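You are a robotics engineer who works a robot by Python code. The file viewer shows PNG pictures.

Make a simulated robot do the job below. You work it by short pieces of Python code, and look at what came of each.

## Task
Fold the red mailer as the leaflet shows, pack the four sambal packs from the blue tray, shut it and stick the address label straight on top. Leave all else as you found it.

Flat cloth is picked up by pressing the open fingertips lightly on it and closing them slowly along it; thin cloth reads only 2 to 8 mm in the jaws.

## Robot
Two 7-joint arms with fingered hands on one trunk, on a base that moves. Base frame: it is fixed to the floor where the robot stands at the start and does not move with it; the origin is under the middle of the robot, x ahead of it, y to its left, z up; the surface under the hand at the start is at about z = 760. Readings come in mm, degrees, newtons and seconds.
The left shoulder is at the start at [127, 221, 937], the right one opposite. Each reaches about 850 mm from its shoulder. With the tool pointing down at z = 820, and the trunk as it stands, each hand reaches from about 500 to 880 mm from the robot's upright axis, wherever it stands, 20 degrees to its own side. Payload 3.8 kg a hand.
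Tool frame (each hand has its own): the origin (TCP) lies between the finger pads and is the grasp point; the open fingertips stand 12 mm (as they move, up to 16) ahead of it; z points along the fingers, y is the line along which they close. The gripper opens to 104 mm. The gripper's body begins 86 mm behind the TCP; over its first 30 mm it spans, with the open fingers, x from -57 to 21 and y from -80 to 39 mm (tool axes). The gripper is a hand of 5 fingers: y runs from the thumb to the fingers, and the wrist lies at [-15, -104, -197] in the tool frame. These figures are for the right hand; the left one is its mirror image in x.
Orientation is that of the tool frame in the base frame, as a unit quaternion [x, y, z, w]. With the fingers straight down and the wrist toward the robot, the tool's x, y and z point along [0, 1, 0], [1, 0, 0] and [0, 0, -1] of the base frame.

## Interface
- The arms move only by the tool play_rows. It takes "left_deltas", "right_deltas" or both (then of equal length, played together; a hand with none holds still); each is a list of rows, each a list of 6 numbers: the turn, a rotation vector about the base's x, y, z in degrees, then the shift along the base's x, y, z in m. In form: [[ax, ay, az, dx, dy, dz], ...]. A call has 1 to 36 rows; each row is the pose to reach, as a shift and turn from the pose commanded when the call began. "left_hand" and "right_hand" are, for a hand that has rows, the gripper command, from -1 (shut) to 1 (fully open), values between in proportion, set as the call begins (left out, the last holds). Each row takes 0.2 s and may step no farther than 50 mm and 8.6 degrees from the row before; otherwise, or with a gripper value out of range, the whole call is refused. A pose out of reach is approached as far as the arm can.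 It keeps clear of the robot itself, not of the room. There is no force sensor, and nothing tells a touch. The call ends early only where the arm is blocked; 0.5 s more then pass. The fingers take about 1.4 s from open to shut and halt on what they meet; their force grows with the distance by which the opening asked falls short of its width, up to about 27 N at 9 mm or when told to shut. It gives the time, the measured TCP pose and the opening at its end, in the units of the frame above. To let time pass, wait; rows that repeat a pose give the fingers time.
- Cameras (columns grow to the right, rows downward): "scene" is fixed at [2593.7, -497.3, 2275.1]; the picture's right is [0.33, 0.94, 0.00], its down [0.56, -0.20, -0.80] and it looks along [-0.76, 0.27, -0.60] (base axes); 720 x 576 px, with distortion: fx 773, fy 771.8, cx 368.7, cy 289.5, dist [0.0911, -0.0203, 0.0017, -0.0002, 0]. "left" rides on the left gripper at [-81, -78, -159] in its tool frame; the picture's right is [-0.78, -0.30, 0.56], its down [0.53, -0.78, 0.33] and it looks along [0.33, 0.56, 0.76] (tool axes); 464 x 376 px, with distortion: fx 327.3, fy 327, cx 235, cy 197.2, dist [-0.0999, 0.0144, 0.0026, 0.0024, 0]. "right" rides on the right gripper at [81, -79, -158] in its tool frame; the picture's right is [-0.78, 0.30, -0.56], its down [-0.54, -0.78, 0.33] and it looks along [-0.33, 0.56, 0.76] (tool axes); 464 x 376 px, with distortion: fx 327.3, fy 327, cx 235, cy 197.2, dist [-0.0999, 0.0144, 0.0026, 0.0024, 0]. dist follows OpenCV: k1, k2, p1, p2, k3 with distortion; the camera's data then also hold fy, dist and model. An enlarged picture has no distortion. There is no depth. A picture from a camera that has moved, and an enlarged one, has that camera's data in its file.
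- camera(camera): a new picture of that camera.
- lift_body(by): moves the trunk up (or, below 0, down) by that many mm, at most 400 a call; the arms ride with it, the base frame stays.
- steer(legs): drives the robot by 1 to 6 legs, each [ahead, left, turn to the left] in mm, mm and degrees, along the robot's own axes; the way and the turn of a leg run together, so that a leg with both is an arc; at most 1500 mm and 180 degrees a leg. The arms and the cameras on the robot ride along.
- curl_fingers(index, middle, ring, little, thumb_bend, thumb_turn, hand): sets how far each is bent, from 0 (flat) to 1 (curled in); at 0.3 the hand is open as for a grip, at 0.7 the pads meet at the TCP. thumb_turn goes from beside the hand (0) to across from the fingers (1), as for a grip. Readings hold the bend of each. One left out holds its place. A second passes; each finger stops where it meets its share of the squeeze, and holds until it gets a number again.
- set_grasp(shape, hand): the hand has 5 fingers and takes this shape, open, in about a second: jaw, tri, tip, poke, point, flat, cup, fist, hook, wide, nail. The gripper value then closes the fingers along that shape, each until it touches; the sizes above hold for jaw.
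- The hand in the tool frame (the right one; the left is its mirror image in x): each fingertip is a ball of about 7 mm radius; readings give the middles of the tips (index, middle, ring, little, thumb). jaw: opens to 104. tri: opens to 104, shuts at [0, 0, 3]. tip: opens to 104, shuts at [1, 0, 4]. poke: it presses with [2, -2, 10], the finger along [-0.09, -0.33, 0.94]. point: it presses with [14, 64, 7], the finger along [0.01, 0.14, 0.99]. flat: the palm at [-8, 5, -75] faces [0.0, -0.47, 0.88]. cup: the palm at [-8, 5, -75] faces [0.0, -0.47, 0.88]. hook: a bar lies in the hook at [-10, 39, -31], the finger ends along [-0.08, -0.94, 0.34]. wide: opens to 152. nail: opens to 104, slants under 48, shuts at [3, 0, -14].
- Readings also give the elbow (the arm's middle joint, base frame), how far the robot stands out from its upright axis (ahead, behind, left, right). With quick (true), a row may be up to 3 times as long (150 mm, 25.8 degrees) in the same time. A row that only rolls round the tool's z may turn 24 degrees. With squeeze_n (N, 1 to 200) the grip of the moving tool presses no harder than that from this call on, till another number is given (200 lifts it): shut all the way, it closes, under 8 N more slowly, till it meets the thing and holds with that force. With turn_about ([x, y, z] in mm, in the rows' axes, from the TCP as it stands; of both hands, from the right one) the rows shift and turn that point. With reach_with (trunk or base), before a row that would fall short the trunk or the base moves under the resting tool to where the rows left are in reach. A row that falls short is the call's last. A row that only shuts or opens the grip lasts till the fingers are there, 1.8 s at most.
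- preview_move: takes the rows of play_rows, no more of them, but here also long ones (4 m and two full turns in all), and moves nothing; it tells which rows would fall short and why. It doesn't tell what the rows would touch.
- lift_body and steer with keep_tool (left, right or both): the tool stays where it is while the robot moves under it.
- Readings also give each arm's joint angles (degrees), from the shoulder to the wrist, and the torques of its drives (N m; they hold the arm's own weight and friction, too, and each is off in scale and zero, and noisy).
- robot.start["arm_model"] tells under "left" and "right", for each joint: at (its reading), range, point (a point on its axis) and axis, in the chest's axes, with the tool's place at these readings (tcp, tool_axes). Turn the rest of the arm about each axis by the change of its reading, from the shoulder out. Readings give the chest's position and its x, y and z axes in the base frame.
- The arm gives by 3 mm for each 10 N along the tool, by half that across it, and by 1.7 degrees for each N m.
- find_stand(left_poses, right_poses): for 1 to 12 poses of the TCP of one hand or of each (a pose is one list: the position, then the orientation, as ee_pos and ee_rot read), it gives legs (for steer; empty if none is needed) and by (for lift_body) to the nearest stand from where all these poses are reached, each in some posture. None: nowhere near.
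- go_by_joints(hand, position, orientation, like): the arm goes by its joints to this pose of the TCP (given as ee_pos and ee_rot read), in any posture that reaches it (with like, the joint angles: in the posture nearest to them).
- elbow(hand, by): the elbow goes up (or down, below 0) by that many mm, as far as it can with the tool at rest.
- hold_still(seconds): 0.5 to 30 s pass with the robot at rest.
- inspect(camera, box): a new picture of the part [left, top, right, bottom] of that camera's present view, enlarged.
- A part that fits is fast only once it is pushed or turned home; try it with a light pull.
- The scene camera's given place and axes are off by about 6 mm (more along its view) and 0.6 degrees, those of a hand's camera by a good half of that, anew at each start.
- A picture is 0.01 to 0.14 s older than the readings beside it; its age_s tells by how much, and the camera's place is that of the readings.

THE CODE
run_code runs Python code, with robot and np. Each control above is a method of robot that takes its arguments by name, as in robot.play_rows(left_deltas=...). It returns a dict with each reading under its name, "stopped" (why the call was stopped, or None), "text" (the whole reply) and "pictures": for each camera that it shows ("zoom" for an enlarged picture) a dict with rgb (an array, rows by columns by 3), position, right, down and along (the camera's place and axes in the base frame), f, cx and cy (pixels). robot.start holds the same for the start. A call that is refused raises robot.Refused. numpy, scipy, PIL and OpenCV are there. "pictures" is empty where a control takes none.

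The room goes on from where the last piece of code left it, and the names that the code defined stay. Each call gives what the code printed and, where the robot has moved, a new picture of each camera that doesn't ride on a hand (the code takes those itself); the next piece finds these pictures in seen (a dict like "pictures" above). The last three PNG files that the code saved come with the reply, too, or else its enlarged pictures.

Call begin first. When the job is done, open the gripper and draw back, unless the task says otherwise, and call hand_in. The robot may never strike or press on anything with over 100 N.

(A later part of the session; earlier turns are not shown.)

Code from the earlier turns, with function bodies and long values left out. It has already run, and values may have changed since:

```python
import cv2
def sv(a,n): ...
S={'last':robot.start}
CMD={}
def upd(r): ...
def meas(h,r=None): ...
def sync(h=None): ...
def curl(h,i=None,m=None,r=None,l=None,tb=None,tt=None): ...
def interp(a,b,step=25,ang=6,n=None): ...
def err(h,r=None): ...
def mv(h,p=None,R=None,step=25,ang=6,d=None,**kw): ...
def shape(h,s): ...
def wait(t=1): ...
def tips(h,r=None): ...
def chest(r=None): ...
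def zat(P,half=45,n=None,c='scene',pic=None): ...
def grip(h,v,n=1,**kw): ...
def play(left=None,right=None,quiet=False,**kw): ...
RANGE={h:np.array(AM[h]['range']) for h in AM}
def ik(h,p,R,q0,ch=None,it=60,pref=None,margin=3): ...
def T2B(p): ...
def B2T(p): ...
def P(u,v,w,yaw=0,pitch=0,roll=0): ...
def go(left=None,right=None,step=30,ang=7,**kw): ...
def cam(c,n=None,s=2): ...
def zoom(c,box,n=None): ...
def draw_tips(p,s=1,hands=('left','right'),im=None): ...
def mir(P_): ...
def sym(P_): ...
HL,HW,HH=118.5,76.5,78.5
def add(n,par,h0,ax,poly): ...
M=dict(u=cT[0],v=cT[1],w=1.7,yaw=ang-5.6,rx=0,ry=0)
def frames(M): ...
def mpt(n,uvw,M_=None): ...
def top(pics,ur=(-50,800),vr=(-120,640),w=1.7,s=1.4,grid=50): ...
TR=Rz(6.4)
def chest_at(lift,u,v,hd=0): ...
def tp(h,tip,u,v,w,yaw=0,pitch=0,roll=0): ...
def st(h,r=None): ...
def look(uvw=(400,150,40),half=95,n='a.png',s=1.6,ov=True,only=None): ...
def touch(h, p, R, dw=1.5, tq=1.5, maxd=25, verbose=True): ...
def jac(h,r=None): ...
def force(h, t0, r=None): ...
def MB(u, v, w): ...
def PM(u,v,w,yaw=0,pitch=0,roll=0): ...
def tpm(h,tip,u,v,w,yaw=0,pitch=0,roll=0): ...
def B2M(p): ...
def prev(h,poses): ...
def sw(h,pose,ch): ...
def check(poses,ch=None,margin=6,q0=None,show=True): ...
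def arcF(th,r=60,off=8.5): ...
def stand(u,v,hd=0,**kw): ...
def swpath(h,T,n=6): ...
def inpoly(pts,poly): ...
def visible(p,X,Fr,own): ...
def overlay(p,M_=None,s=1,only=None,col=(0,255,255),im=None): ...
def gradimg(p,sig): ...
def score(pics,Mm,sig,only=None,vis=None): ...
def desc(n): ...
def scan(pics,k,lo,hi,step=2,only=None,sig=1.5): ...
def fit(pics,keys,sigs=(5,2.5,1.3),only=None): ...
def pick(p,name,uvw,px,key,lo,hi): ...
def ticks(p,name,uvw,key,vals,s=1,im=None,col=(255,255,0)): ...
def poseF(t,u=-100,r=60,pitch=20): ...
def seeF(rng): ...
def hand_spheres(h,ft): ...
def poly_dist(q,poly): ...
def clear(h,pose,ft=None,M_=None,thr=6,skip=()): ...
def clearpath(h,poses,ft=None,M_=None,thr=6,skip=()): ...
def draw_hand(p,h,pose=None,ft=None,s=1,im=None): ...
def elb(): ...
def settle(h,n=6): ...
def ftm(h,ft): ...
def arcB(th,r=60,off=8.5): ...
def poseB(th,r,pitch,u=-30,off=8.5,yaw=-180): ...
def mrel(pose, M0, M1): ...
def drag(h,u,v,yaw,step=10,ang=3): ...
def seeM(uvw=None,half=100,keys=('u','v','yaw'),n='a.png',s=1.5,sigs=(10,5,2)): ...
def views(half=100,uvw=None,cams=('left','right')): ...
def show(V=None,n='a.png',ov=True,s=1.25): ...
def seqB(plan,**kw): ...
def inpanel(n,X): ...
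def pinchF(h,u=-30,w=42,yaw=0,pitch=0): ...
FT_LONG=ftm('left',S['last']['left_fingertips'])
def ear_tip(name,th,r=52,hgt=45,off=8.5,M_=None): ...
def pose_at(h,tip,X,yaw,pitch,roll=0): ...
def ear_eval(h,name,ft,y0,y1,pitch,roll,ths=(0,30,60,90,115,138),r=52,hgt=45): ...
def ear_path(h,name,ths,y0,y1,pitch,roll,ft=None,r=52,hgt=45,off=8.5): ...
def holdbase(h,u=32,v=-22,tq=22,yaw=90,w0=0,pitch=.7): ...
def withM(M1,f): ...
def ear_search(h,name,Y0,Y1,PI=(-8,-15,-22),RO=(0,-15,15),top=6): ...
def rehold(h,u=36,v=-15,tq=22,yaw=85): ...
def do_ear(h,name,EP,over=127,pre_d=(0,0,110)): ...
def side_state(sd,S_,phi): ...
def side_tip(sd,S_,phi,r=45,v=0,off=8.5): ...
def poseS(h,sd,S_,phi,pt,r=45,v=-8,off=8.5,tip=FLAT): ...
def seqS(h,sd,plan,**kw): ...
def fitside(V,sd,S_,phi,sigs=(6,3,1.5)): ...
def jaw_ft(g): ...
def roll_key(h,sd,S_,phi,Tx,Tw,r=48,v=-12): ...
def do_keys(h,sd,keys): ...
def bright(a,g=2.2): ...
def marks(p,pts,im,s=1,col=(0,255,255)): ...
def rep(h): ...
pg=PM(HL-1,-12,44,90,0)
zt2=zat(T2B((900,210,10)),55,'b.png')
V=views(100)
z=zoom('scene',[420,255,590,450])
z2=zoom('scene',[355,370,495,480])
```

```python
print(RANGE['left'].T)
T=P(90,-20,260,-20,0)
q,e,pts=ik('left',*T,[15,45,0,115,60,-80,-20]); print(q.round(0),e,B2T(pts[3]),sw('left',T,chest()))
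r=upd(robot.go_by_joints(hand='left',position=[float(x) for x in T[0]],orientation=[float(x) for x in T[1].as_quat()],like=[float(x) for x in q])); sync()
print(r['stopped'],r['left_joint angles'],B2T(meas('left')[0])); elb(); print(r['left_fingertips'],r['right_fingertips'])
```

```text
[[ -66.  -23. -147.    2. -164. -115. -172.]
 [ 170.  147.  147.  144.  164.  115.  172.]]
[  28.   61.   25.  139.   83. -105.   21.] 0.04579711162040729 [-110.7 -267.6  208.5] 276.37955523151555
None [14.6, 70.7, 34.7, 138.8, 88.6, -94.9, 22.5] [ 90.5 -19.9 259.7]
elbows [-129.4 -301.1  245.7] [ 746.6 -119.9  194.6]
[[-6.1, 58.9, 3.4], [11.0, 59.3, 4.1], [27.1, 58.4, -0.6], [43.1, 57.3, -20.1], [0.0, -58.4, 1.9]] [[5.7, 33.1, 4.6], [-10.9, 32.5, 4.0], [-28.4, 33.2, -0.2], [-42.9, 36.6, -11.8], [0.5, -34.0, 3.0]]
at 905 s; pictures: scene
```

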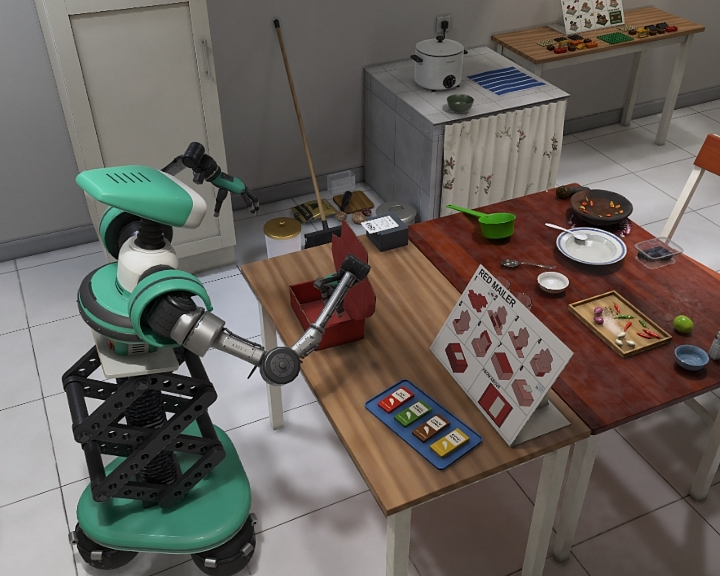

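```python
TIPL=[11.5,97.1,-24.2]
def dtip(sd,a,lid,r=54,s=75,off=8.5):
    sg=1 if sd=='R' else -1
    return mpt('D'+sd,[sg*(107.5+r),154+s,-off],{**M,'D'+sd:a,'lid':lid})
def dpose(sd,a,lid,yaw=85,pitch=8,roll=0,**kw):
    h='right' if sd=='R' else 'left'; sg=1 if sd=='R' else -1
    return pose_at(h,TIPL,dtip(sd,a,lid,**kw),sg*yaw,pitch,roll)
for a,l in [(0,-2),(10,6),(25,12),(45,12),(70,8),(90,2),(110,-4),(128,-8)]:
    ps_=dpose('R',a,l); print(a,l,B2M(dtip('R',a,l)).round(0),clear('right',ps_,FT_LONG,{**M,'DR':a,'lid':l},thr=15))
for stv in [(420,-310),(450,-330)]:
    ch=chest_at(120,*stv); print(stv)
    check({'right':[dpose('R',a,l) for a,l in [(0,-2),(45,12),(128,-8)]]},ch,q0=[60,34,-31,90,88,-90,-54])
    check({'left':[PM(-32,-15,w,-80,0.7) for w in (130,5)]},ch,q0=[40,40,30,100,88,-90,54])
for y in (-80,-60): print(y,clear('left',PM(-32,-15,8,y,.7),jaw_ft(-1),thr=15),clear('left',PM(-32,-15,8,y,.7),jaw_ft(-1),{**M,'lid':10},thr=15))
```

```text
0 -2 [162.  94. 153.] {'index/DR': -1.0}
10 6 [162.  74. 154.] {'index/DR': 0.5}
25 12 [160.  52. 151.] {'index/DR': 0.5}
45 12 [152.  36. 148.] {'index/DR': 0.5}
70 8 [134.  25. 149.] {'index/DR': 0.5}
90 2 [116.  26. 155.] {'index/DR': 0.5}
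110 -4 [ 97.  35. 160.] {'index/DR': 0.5}
128 -8 [ 81.  46. 162.] {'index/DR': 0.5}
(420, -310)
   right [ 55.  46. -22.  85.  95. -93. -60.] e 0.0 sw 497 elb [842. -79. 185.]
   right [ 42.  53. -16. 102.  99. -88. -54.] e 0.2 sw 438 elb [ 869. -128.  178.]
   right [ 51.  45. -24. 103.  93. -86. -45.] e 0.1 sw 434 elb [840. -90. 171.]
   left [ 50.  24. -27. 115.  70. -99. -26.] e 0.0 sw 382 elb [ 90. -57. 123.]
   left [ 36.  27. -31. 111.  62. -85. -38.] e 0.0 sw 401 elb [  80. -113.   88.]
(450, -330)
   right [ 59.  41. -25.  82.  92. -92. -59.] e 0.0 sw 507 elb [852. -77. 185.]
   right [ 48.  48. -20.  99.  95. -88. -52.] e 0.2 sw 449 elb [ 880. -122.  171.]
   right [ 55.  39. -28.  99.  89. -87. -44.] e 0.1 sw 449 elb [846. -85. 168.]
   left [  50.   26.  -24.  112.   73. -100.  -31.] e 0.0 sw 398 elb [111. -78. 128.]
   left [ 37.  28. -27. 107.  65. -87. -43.] e 0.0 sw 416 elb [ 105. -132.   92.]
-80 {'little/base': 12.4, 'ring/base': -1.6, 'thumb/base': -4.8, 'middle/base': -5.6, 'index/base': -5.1, 'little/F': 12.7, 'middle/table': -2.9, 'index/table': -2.4, 'ring/table': 1.1, 'thumb/table': -2.1} {'little/base': 12.4, 'ring/base': -1.6, 'thumb/base': -4.8, 'middle/base': -5.6, 'index/base': -5.1, 'little/F': 12.7, 'middle/table': -2.9, 'index/table': -2.4, 'ring/table': 1.1, 'thumb/table': -2.1}
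-60 {'little/base': 12.4, 'ring/base': -1.6, 'thumb/base': -4.8, 'middle/base': -5.6, 'index/base': -5.1, 'middle/table': -2.9, 'index/table': -2.4, 'ring/table': 1.1, 'thumb/table': -2.1} {'little/base': 12.4, 'ring/base': -1.6, 'thumb/base': -4.8, 'middle/base': -5.6, 'index/base': -5.1, 'middle/table': -2.9, 'index/table': -2.4, 'ring/table': 1.1, 'thumb/table': -2.1}
at 905 s; pictures: none, as the robot has not moved
```

```python
T=PM(250,-40,200,80,4); print(clearpath('right',interp(CMD['right'],T,15),thr=10),swpath('right',T))
go(right=T)
go(left=P(110,20,220,-45,0))
shape('right','point'); curl('right',i=0); grip('left',-1,1,squeeze_n=200); settle('right')
stand(440,-320); elb()
for h in ('left','right'): print(h,B2M(meas(h)[0]),np.round(S['last'][h+'_joint angles']))
V=views(100); fit(V,['u','v','yaw'],sigs=(4,2,1.3)); fit(V,['B','lid'],sigs=(3,1.5)); show(V)
```

```text
{} [482, 473, 466, 461, 457, 455, 454]
right [1040.8  -34.9  959.1] err [ 1.8 -1.1 -0.9] [-0.   0.4  0.1] q [  54.   54.  -12.   97.   99. -100.  -47.]
left [ 504.3 -166.5  978.6] err [-1.4  1.1 -1.4] [ 0.   0.1 -0.4] q [ 19.  78.  15. 128.  98. -78.  -6.]
right [0.0, 1.0, 1.0, 1.0, 0.99, 0.87] [[11.8, 95.8, -25.0], [-10.2, -7.3, -57.3], [-25.5, -9.5, -62.1], [-36.7, -10.6, -66.9], [18.0, 31.1, -25.9]]
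base None [870.2, -469.3, 96.0] [557.0, 387.0, 583.0, 525.0]
stand [ 438.6 -320.5] -0.4000000000000057
elbows [ -65.8 -209.3  277.4] [ 896.  -111.2  215.3]
left [-228.   -55.4  220. ] [ 19.  78.  16. 128.  98. -79.  -6.]
right [315.  44. 201.] [  54.   54.  -12.   97.   99. -100.  -47.]
{'u': 407.7, 'v': 145.4, 'yaw': -3.2}
{'B': 85.8, 'lid': 0.0}
at 920 s; pictures: scene, a.png
```

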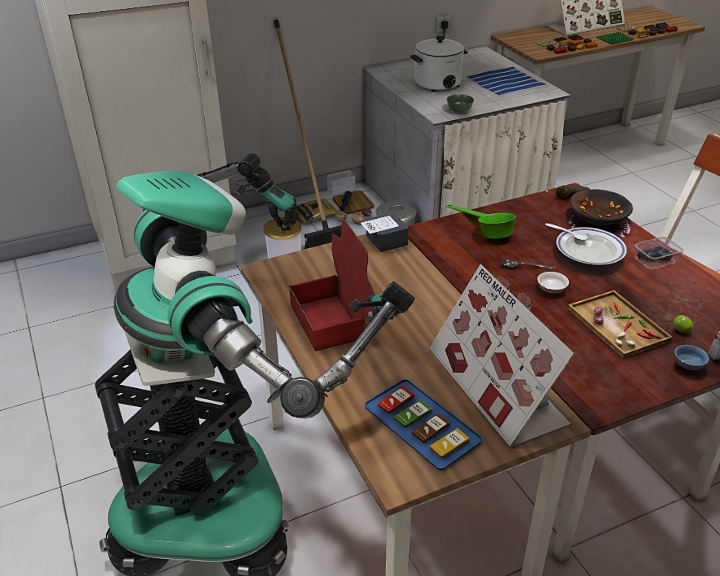

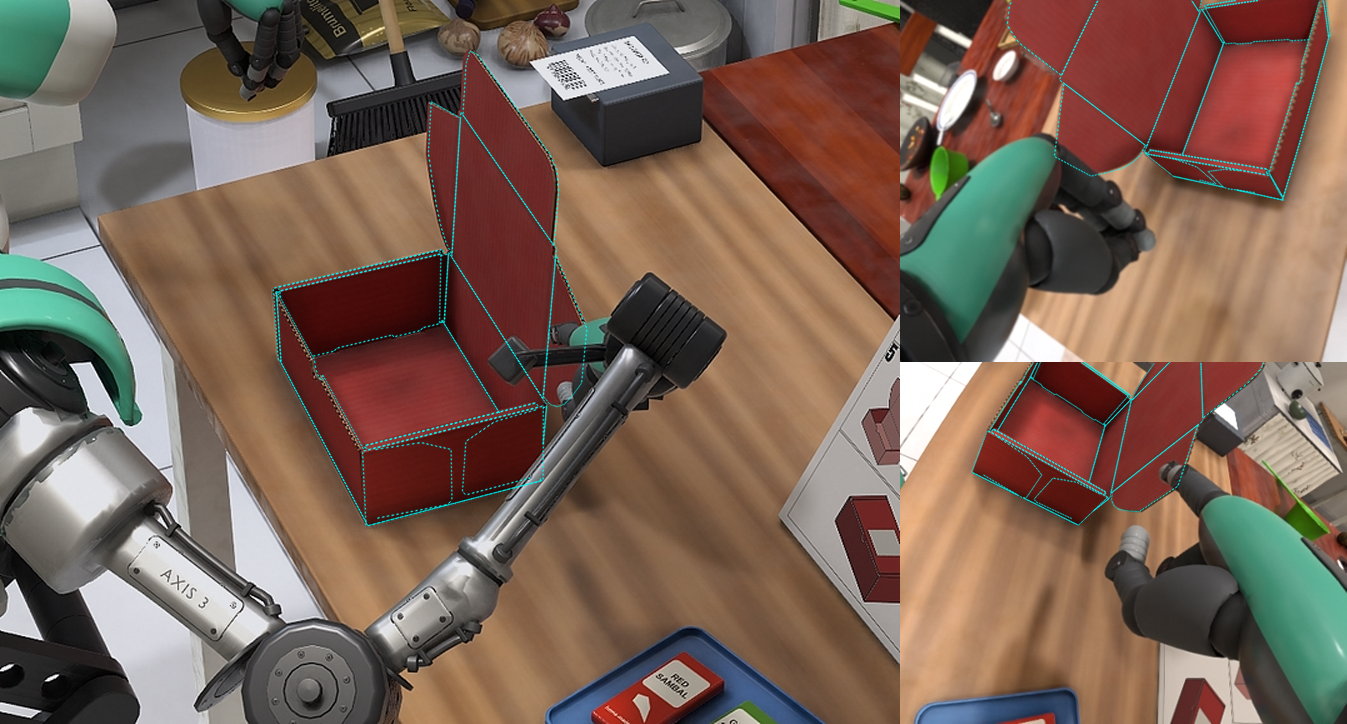

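```python
holdbase('left',u=32,v=-15,tq=26,yaw=70,w0=4)
print(np.round(S['last']['left_joint angles'])); elb()
p0=dpose('R',0,0,off=22); pre=(p0[0]+TR.apply([45,0,0]),p0[1])
c=clearpath('right',interp(CMD['right'],pre,15)+interp(pre,p0,8),thr=8); print(c,swpath('right',pre))
assert not c or min(c.values())>2
go(right=pre,quiet=True); go(right=p0,step=15)
t0R=np.array(S['last']['right_joint torques'])
V=views(80,uvw=MB(50,50,100)); show(V)
```

```text
hold clear {}
left cmd [374.9 132.3 -11. ] err [ 5.1  3.2 23.1] [ 0.9 -0.9  0.1] tipw [10.1 10.4 12.9 25.2 12.1] tq [-4.5 11.8 -6.5 -8.3 -3.3 -2.7 -0.8]
[ 1.1 -5.8 28. ]
[ 45.  43. -45. 114.  69. -67. -24.]
elbows [  35.2 -107.6  151.1] [ 892.6 -109.5  212.2]
{} [457, 467, 478, 489, 501, 513, 526]
right [1037.5  118.7  874.6] err [ 1.6  1.5 -0.1] [-0.1 -0.1  0.1] q [ 58.  39. -23.  80.  90. -94. -60.]
at 931 s; pictures: scene, a.png
```

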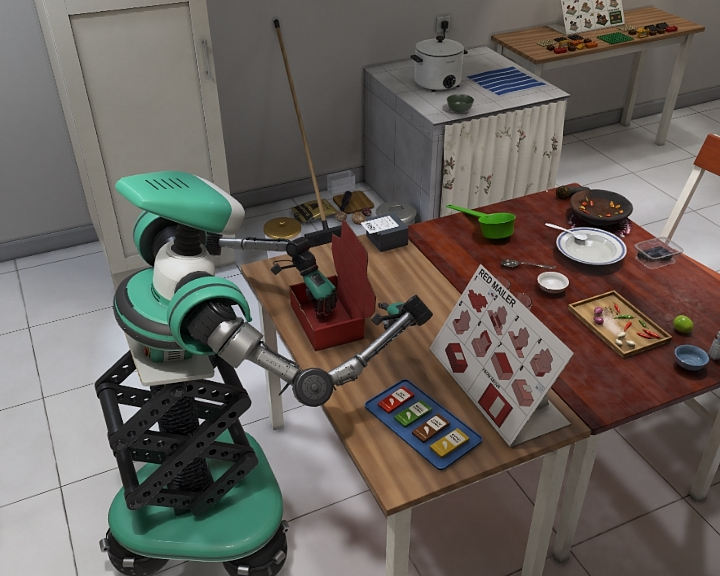

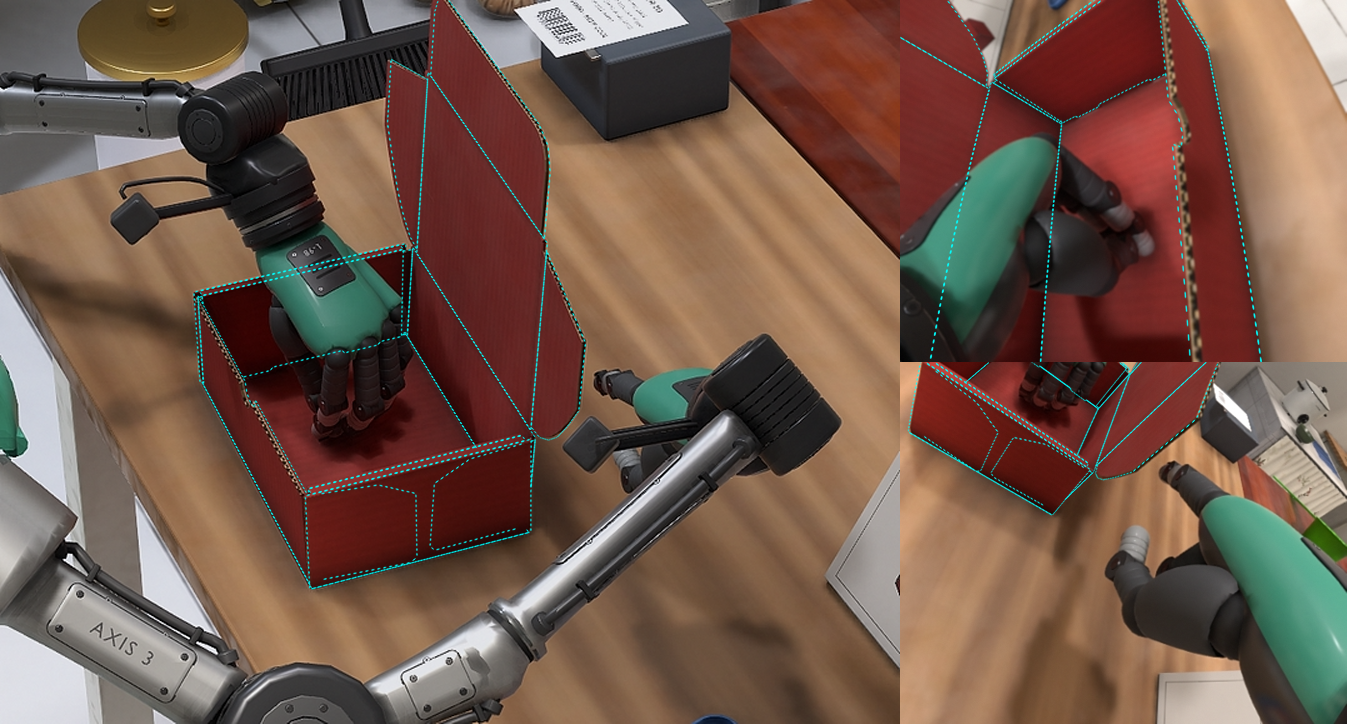

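```python
play(right=[dpose('R',a,l) for a,l in [(0,0),(4,4),(10,8),(17,12),(25,14),(33,15),(42,16)]],quiet=True); print(force('right',t0R),err('right'))
V=views(80,uvw=MB(50,50,100)); print(scan(V,'lid',-5,40,1,only=['lid','tuck','DL']),scan(V,'DR',0,80,2)); fit(V,['u','v','yaw'],sigs=(3,1.5),only=['base','F','SR','PR','PL']); fit(V,['lid','DR'],sigs=(3,1.5)); show(V)
```

```text
[0.5 2.3 3.7] (array([1.5, 0.2, 0.4]), array([-0.2,  0.4, -0.3]))
30.0 28.0
{'u': 406.9, 'v': 145.3, 'yaw': -3.4}
{'lid': 29.9, 'DR': 27.0}
at 933 s; pictures: scene, a.png
```

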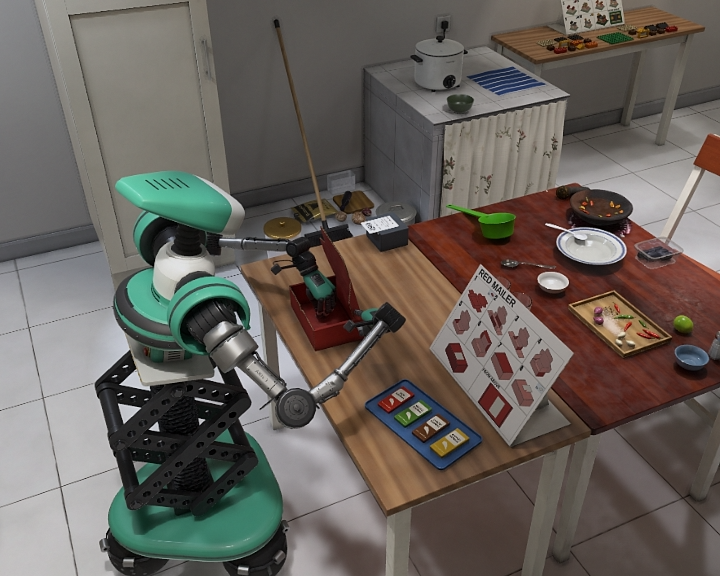

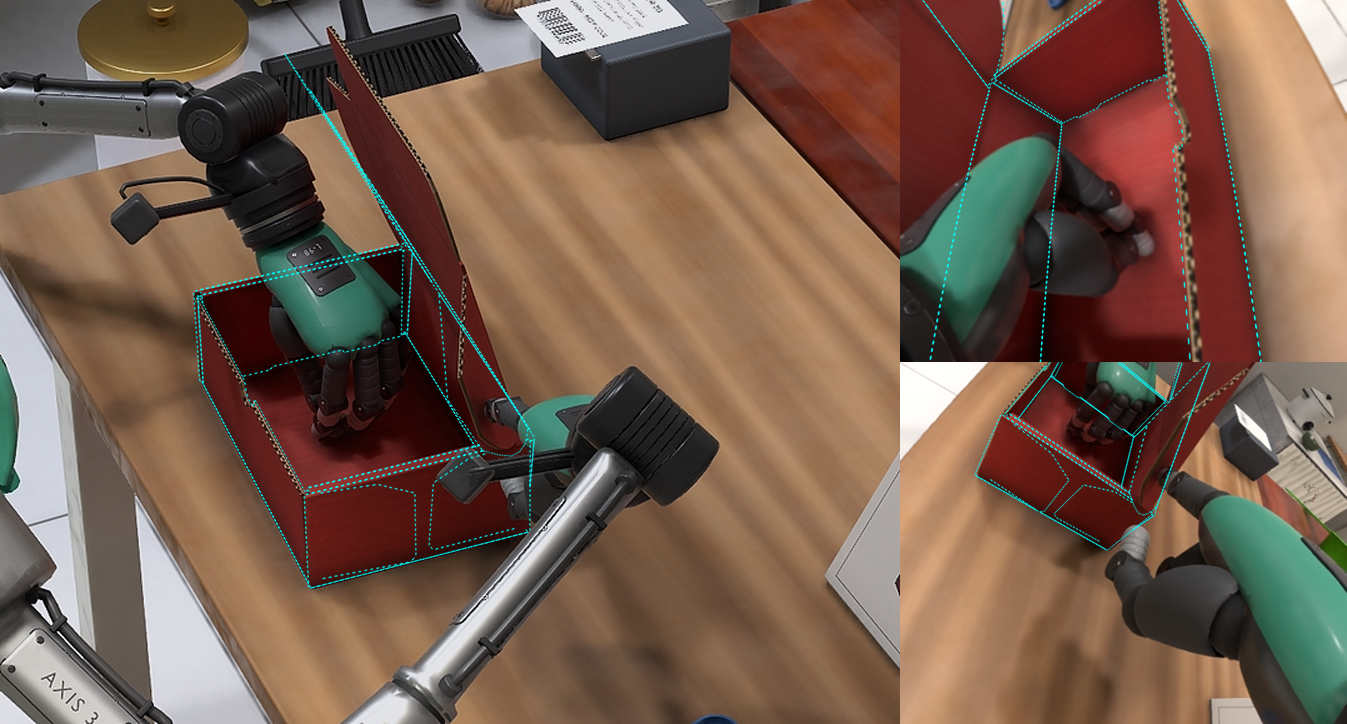

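```python
print(scan(V,'lid',14,25,.5,only=['tuck','DL']),scan(V,'DR',20,60,1)); print(B2M(tips('right')[0]),inpanel('DR',tips('right')[0])); show(V)
```

```text
21.5 30.0
[157.7  38.6 146. ] [161.8 230.9  -6.3]
at 933 s; pictures: a.png
```

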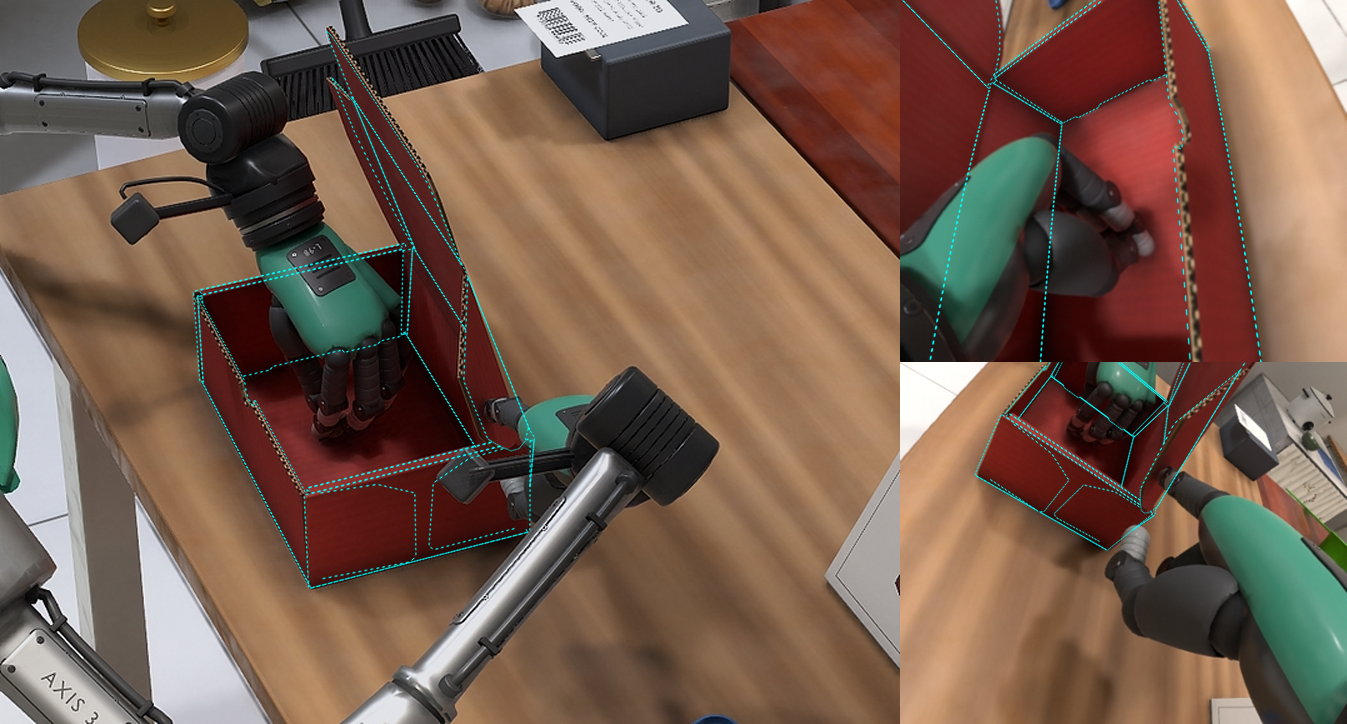

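```python
play(right=[dpose('R',a,l) for a,l in [(44,19),(52,19),(60,18),(68,17),(76,15),(84,13),(92,10)]],quiet=True); print(force('right',t0R),err('right'))
V=views(80,uvw=MB(50,50,100)); print(scan(V,'lid',-5,25,.5,only=['tuck','DL']),scan(V,'DR',50,110,1)); print(B2M(tips('right')[0]),inpanel('DR',tips('right')[0])); show(V)
```

```text
[2.3 0.2 3.1] (array([ 0.9,  1.3, -0.5]), array([-0.1,  0. ,  0. ]))
11.0 92.0
[116.   16.3 146.5] [164.6 228.9 -10.5]
at 935 s; pictures: scene, a.png
```

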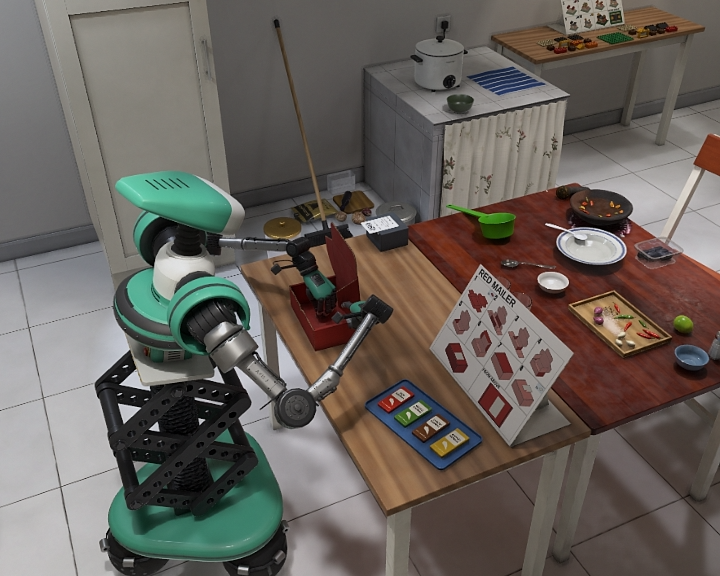

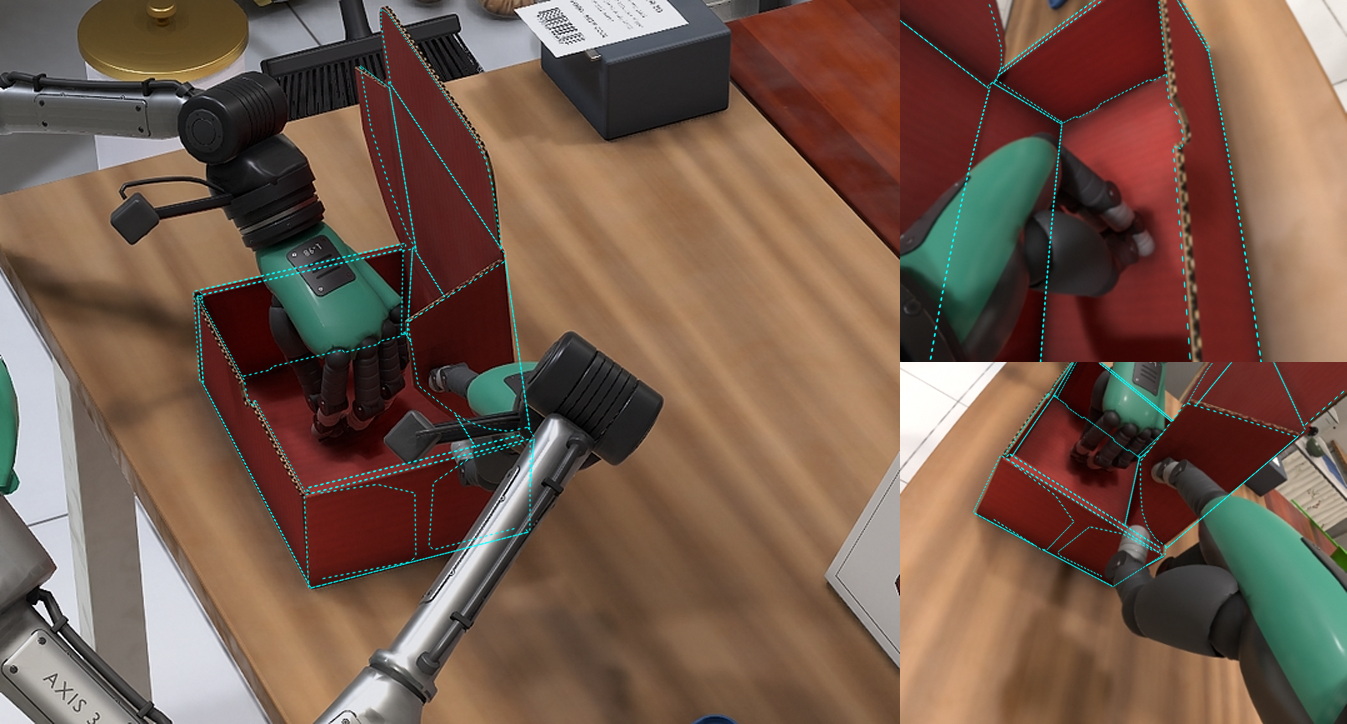

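```python
play(right=[dpose('R',a,l) for a,l in [(100,8),(108,5),(116,2),(123,0),(129,-2)]],quiet=True); print(force('right',t0R),err('right'))
V=views(80,uvw=MB(50,50,100)); print(scan(V,'lid',-20,20,.5,only=['tuck','DL']),scan(V,'DR',100,145,1)); print(B2M(tips('right')[0]),inpanel('DR',tips('right')[0])); show(V)
play(right=[dpose('R',a,l) for a,l in [(120,0),(110,2),(100,3),(90,4),(80,4),(68,4)]],quiet=True); mv('right',d=TR.apply([25,0,0]),quiet=True); wait(.5)
V=views(80,uvw=MB(50,50,100)); print(scan(V,'lid',-20,20,.5,only=['tuck','DL']),scan(V,'DR',60,110,1)); fit(V,['lid','DR'],sigs=(1.5,)); show(V,n='b.png')
```

```text
[ 3.3 -2.1  2.2] (array([ 0.2,  0.6, -1.5]), array([-0. ,  0. ,  0.4]))
-2.0 130.0
[ 78.3  40.4 161.6] [165.  231.6 -10. ]
0.5 85.0
{'lid': 0.4, 'DR': 85.3}
at 940 s; pictures: scene, a.png, b.png
```

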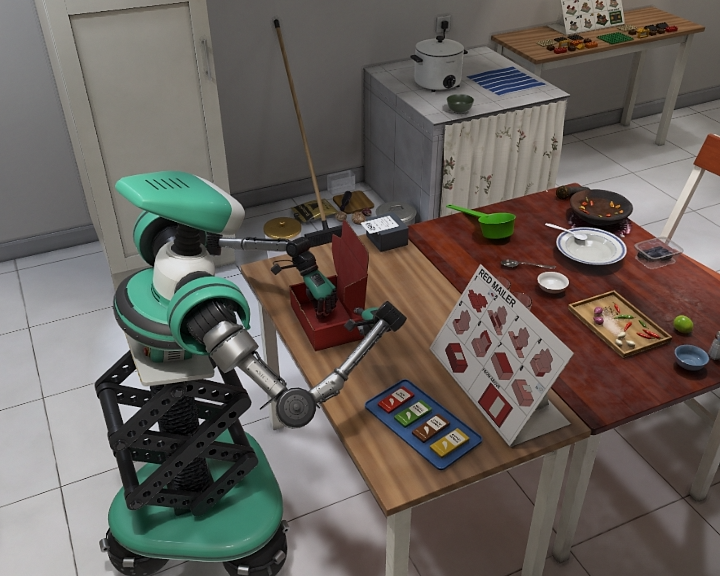

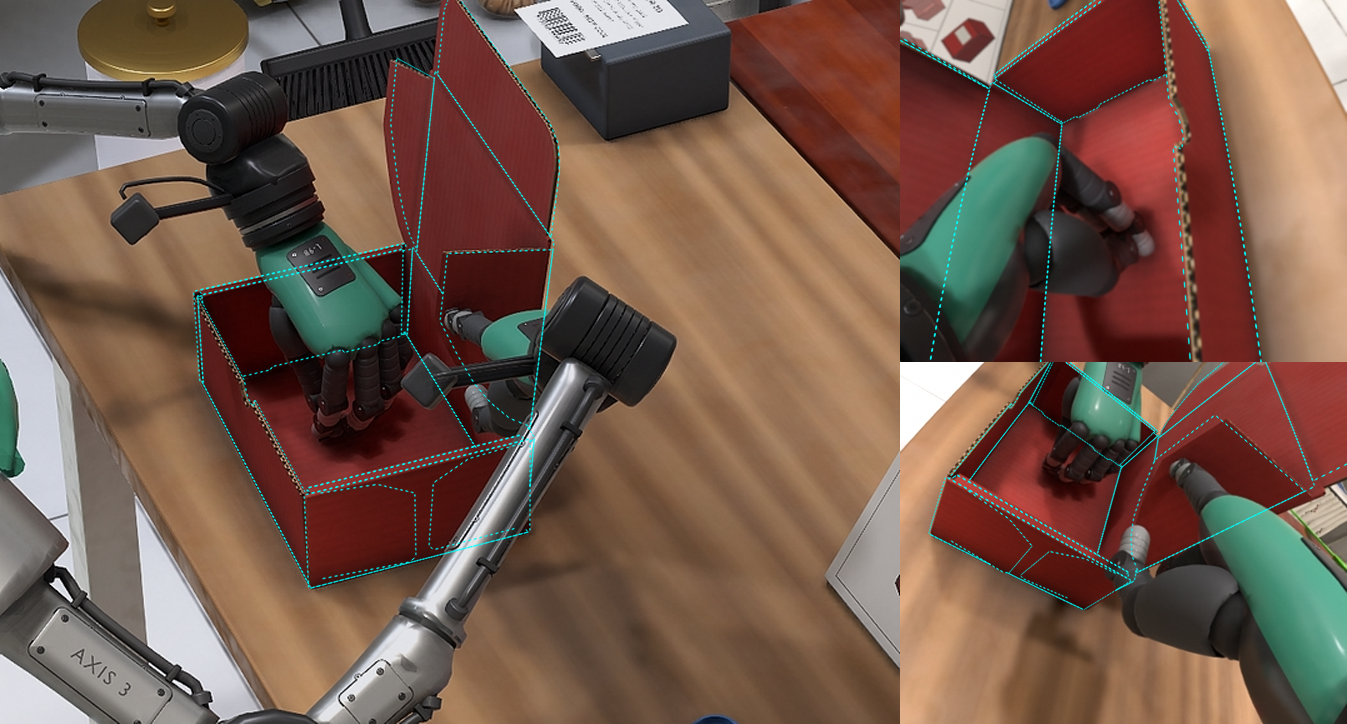

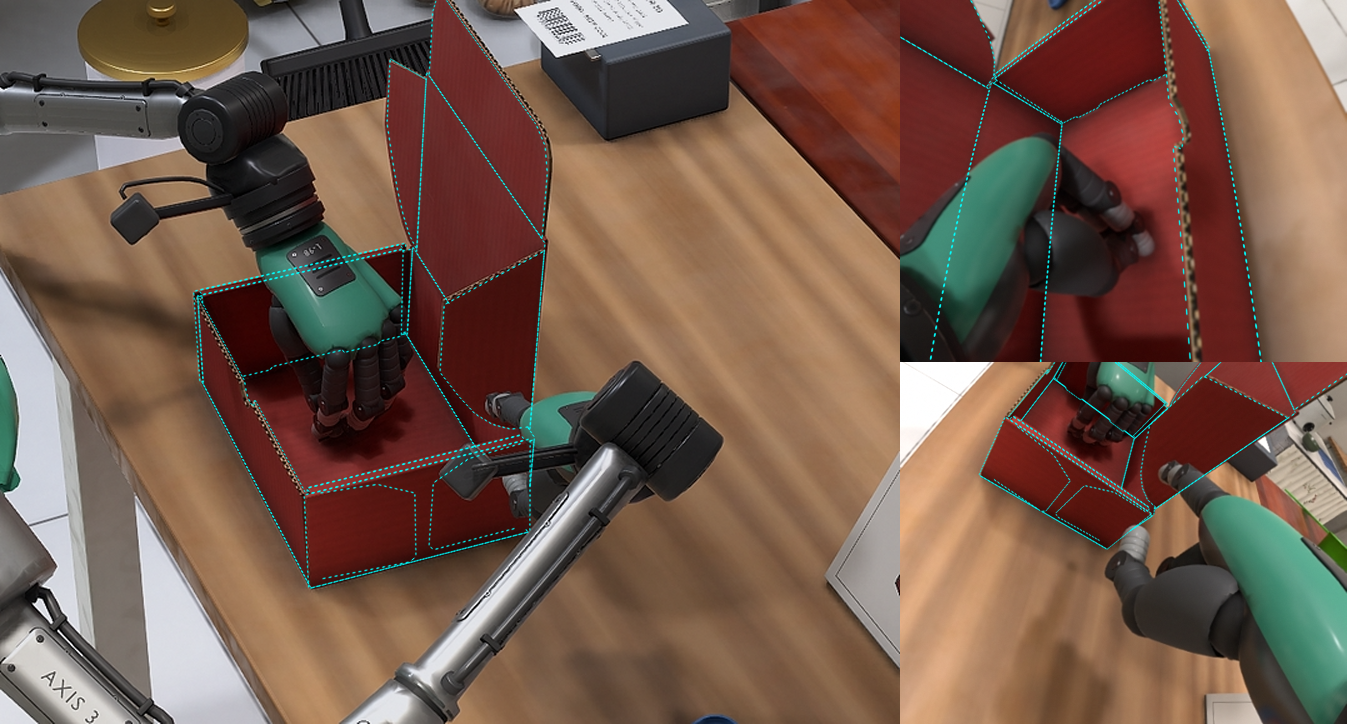

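```python
play(right=[dpose('R',a,l) for a,l in [(68,0),(78,0),(86,0),(96,0),(106,-1),(116,-2),(124,-4),(130,-6),(135,-7)]],quiet=True); print(force('right',t0R))
V=views(80,uvw=MB(50,50,100)); M['DR']=134; print(scan(V,'lid',-20,20,.5,only=['tuck','DL']),scan(V,'DR',110,150,1)); print(inpanel('DR',tips('right')[0]))
play(right=[dpose('R',a,l) for a,l in [(126,-4),(116,-2),(106,0),(96,1),(86,1),(72,1)]],quiet=True); mv('right',d=TR.apply([40,0,0]),quiet=True); wait(.5)
V=views(80,uvw=MB(50,50,100)); print(scan(V,'lid',-20,20,.5,only=['tuck','DL']),scan(V,'DR',60,110,1)); fit(V,['lid','DR'],sigs=(1.5,)); show(V,n='b.png')
for y in (0,15,30):
  for u_ in (0,10,20):
    print(y,u_,clear('right',PM(u_,-20,12,y,.7),jaw_ft(-1),thr=15,skip=('base','table')),clear('right',PM(u_,-20,12,y,.7),jaw_ft(-1),{**M,'lid':22,'DL':40},thr=15,skip=('base','table')),clear('right',PM(u_,-20,12,y,.7),jaw_ft(-1),{**M,'lid':5,'DL':120},thr=15,skip=('base','table')))
```

```text
[ 2.9 -2.4  3.4]
-4.0 138.0
[156.6 230.4 -10.3]
-2.0 92.0
{'lid': -2.9, 'DR': 93.2}
0 0 {'thumb/F': 11.2} {'thumb/F': 11.2} {'thumb/F': 11.2}
0 10 {'thumb/F': 10.8} {'thumb/F': 10.8} {'thumb/F': 10.8}
0 20 {'thumb/F': 10.3} {'thumb/F': 10.3} {'thumb/F': 10.3}
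15 0 {'thumb/F': 11.3} {'thumb/F': 11.3} {'thumb/F': 11.3}
15 10 {'thumb/F': 10.3} {'thumb/F': 10.3} {'thumb/F': 10.3}
15 20 {'thumb/F': 10.3} {'thumb/F': 10.3} {'thumb/F': 10.3}
30 0 {'thumb/F': 12.3} {'thumb/F': 12.3} {'thumb/F': 12.3}
30 10 {'thumb/F': 12.3} {'thumb/F': 12.3} {'thumb/F': 12.3}
30 20 {'thumb/F': 12.3} {'thumb/F': 12.3} {'thumb/F': 12.3}
at 945 s; pictures: scene, b.png
```

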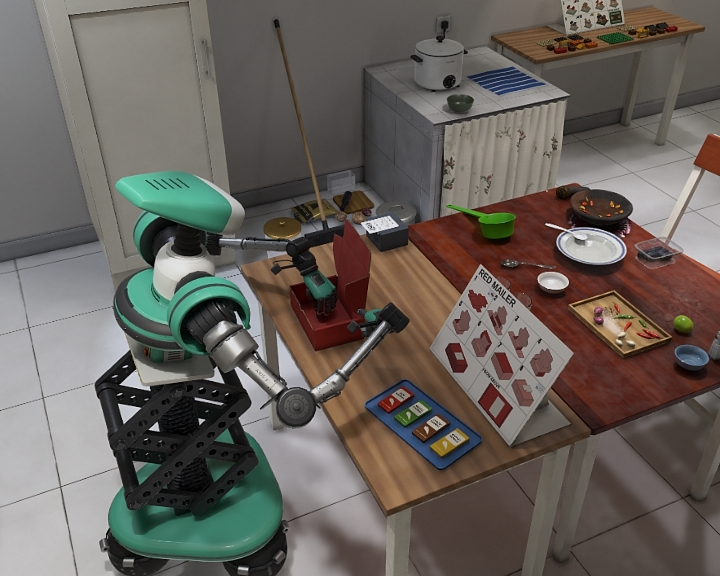

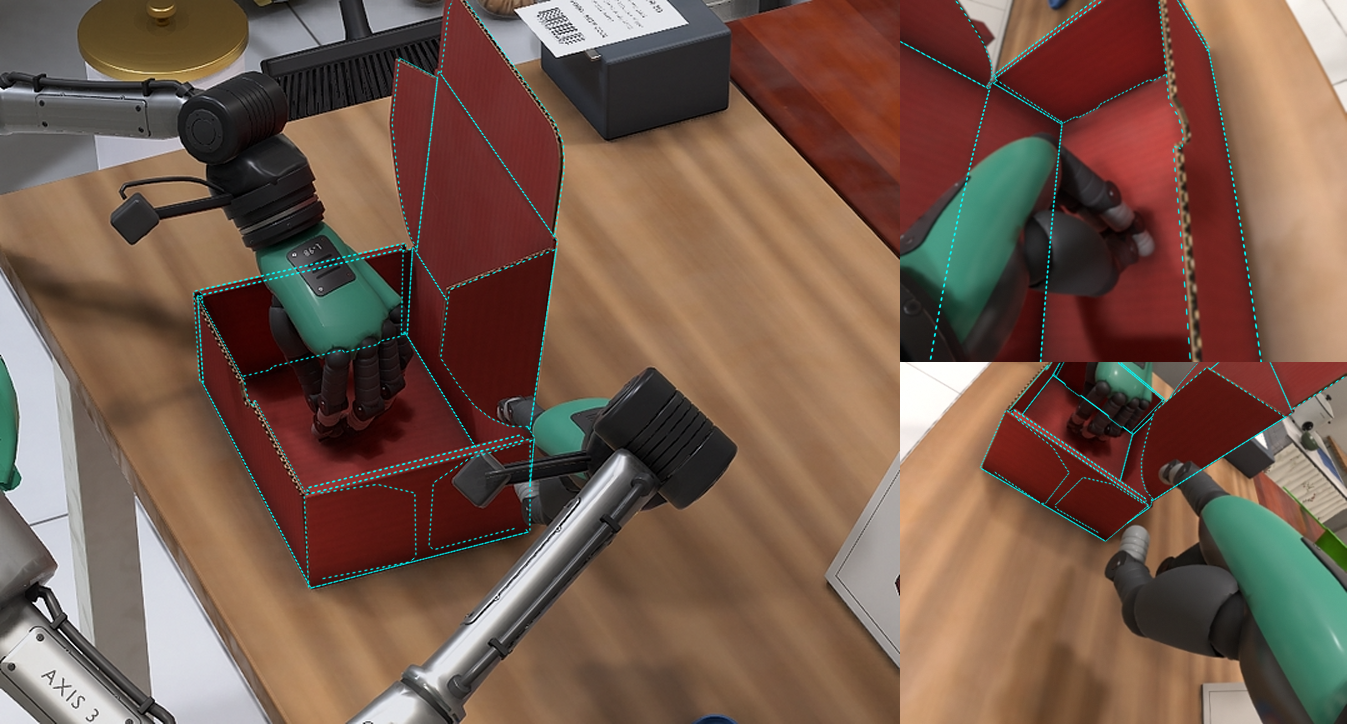

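```python
mv('left',d=[0,0,14],step=7,quiet=True); 
pu=PM(-32,-15,135,-70,.7); TL=PM(-280,-30,140,-80,6)
c=clearpath('left',interp(CMD['left'],pu,10)+interp(pu,TL,15),thr=8,skip=('base','table')); print(c,swpath('left',pu),swpath('left',TL))
assert not c or min(c.values())>2
go(left=pu,quiet=True); TR_=PM(260,-50,140,70,2); go(left=TL,right=TR_)
shape('left','point'); curl('left',i=0); shape('right','jaw'); grip('right',-1,1,squeeze_n=200); settle('left'); print(S['last']['right_fingertips'])
mid=PM(120,-75,140,35,.7); up=PM(10,-15,130,15,.7)
print(clearpath('right',interp(CMD['right'],mid,10)+interp(mid,up,10),thr=10),swpath('right',mid),swpath('right',up))
```

```text
{} [389, 382, 377, 372, 369, 368, 367] [389, 382, 381, 387, 399, 417, 439]
left [511.4 -52.2 901.8] err [2.6 2.6 1.8] [-0.1  0.   0. ] q [ 35.  71. -11. 102. 114. -87. -64.]
right [1051.6  -45.9  900.3] err [2.5 0.2 0.3] [-0.2  0.4  0. ] q [ 17.  63.   7. 130.  94. -81. -28.]
left [0.0, 1.0, 1.0, 0.99, 0.99, 0.87] [[-12.7, 95.6, -24.9], [9.6, -7.4, -57.2], [25.3, -10.4, -62.9], [37.1, -9.6, -66.3], [-17.8, 31.3, -25.9]]
[[7.3, -0.7, 3.1], [-9.4, 3.3, 2.4], [-28.1, 3.3, 0.3], [-42.8, 4.7, -12.2], [-1.1, 2.7, -0.6]]
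{} [318, 297, 278, 262, 250, 242, 240] [318, 297, 284, 282, 292, 314, 347]
at 959 s; pictures: scene
```

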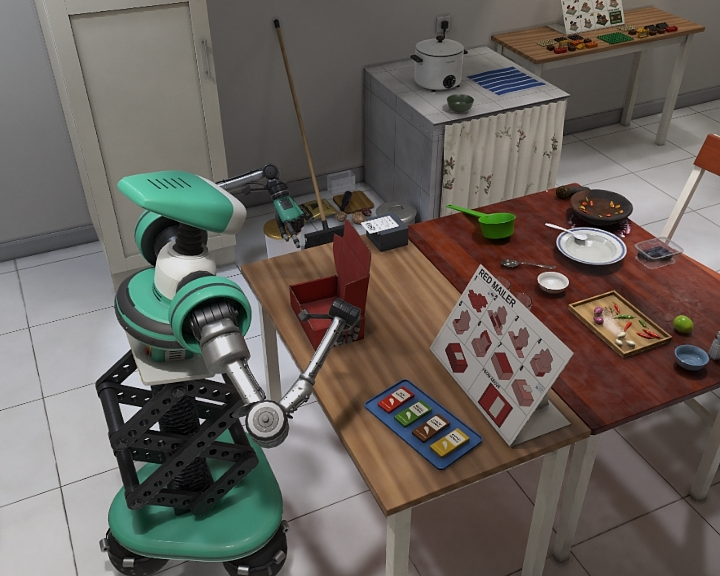

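```python
mid=PM(125,-62,135,55,.7); up=PM(10,-15,130,15,.7)
c=clearpath('right',interp(CMD['right'],mid,10)+interp(mid,up,10),thr=12); print(c,swpath('right',mid),[round(sw('right',x,chest())) for x in interp(mid,up,n=6)])
assert not c or min(c.values())>4
go(right=mid,quiet=True); go(right=up)
holdbase('right',u=10,v=-15,tq=26,yaw=15,w0=4)
p0=dpose('L',0,-3,off=22); pre=(p0[0]+TR.apply([-45,0,0]),p0[1])
c=clearpath('left',interp(CMD['left'],pre,15)+interp(pre,p0,8),thr=8); print(c,swpath('left',pre))
assert not c or min(c.values())>2
go(left=pre,quiet=True); go(left=p0,step=15)
t0L=np.array(S['last']['left_joint torques'])
V=views(80,uvw=MB(-50,50,100)); fit(V,['u','v','yaw'],sigs=(3,1.5),only=['base','F','SR','PR','PL','SL']); show(V)
```

```text
{} [318, 305, 295, 286, 279, 275, 273] [277, 284, 295, 309, 327, 347]
right [798.4 -22.8 888.2] err [ 0.8  1.6 -1.8] [-0.2  0.2 -0.1] q [  60.   17.  -55.  123.   24. -108.   55.]
hold clear {}
right cmd [416.  129.7 -11. ] err [ 1.3  3.6 23.9] [ 1.4  1.1 -0.2] tipw [11.3 11.4 12.3 24.7 13.6] tq [-7.3  3.8 -7.9 -8.   3.7 -1.8 -0.3]
[ 4.  -0.7 26.7]
{} [440, 464, 488, 513, 537, 562, 587]
left [526.9  95.3 873.8] err [0.8 2.1 0.6] [ 0.3 -0.   0. ] q [ 71.  39. -31.  58.  94. -99. -78.]
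{'u': 407.4, 'v': 145.2, 'yaw': -3.5}
at 971 s; pictures: scene, a.png
```

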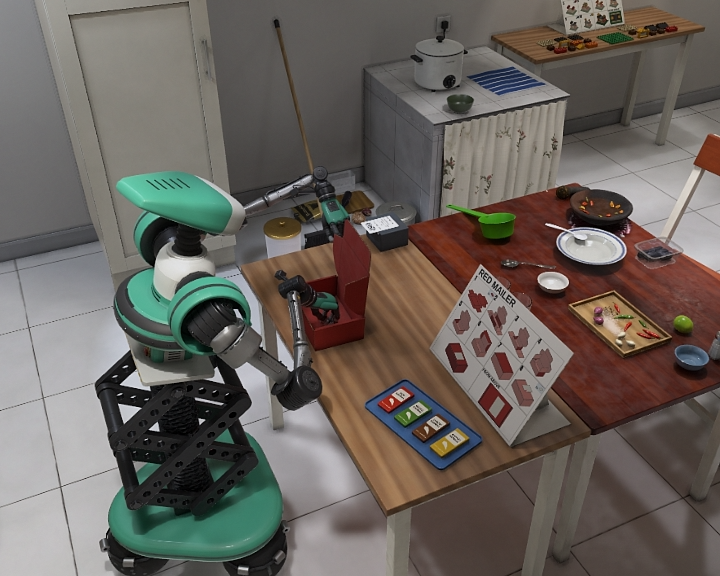

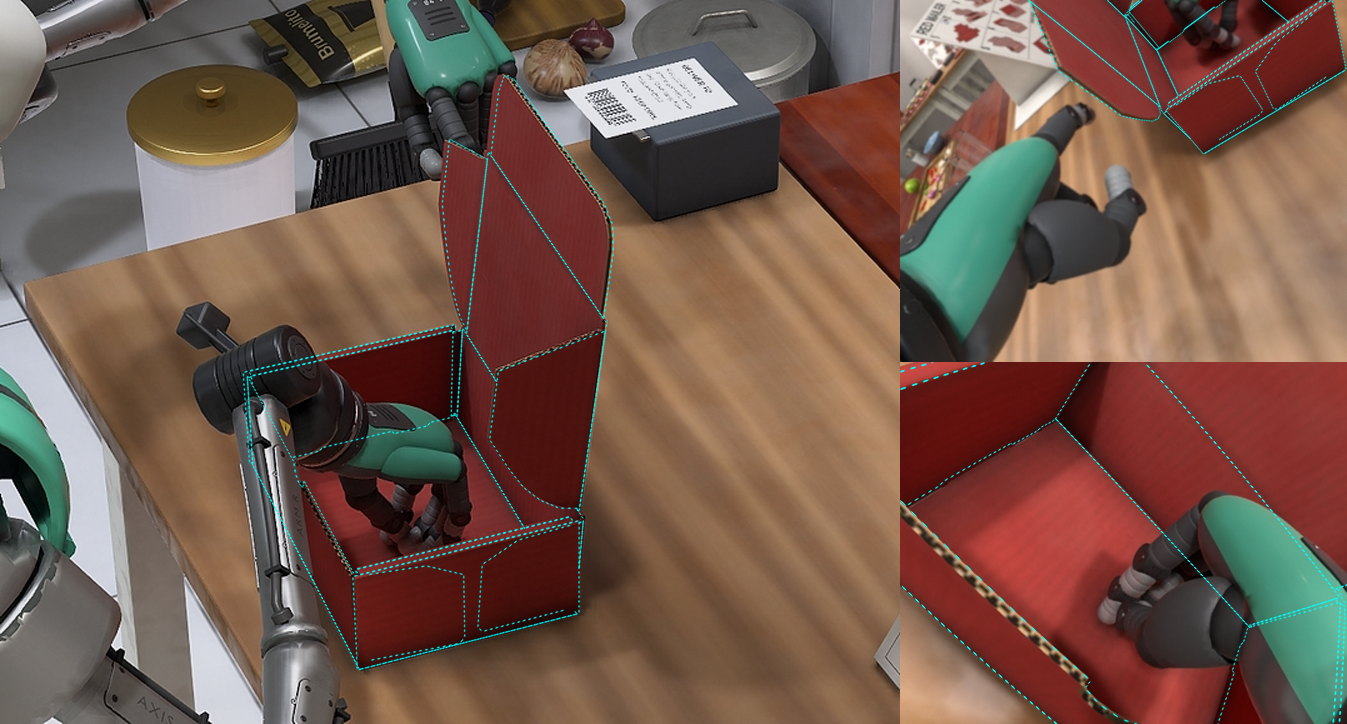

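```python
play(left=[dpose('L',a,l) for a,l in [(0,-2),(4,3),(10,8),(17,12),(25,14),(33,15),(42,16)]],quiet=True); print(force('left',t0L))
V=views(80,uvw=MB(-50,50,100)); print(scan(V,'lid',5,26,.5,only=['tuck','DR']),scan(V,'DL',10,60,1),inpanel('DL',tips('left')[0])); show(V,n='b.png')
if 15<M['DL']<55 and M['lid']<25.5:
    play(left=[dpose('L',a,l) for a,l in [(44,19),(52,19),(60,18),(68,17),(76,15),(84,13),(92,10)]],quiet=True); print(force('left',t0L))
    V=views(80,uvw=MB(-50,50,100)); print(scan(V,'lid',-5,25,.5,only=['tuck','DR']),scan(V,'DL',50,110,1),inpanel('DL',tips('left')[0])); show(V)
```

```text
[2.2 2.3 0.6]
19.5 41.0 [-156.8  231.6  -11.7]
[ 0.8 -0.2  1. ]
10.0 95.0 [-168.6  233.4   -8.2]
at 975 s; pictures: scene, b.png, a.png
```

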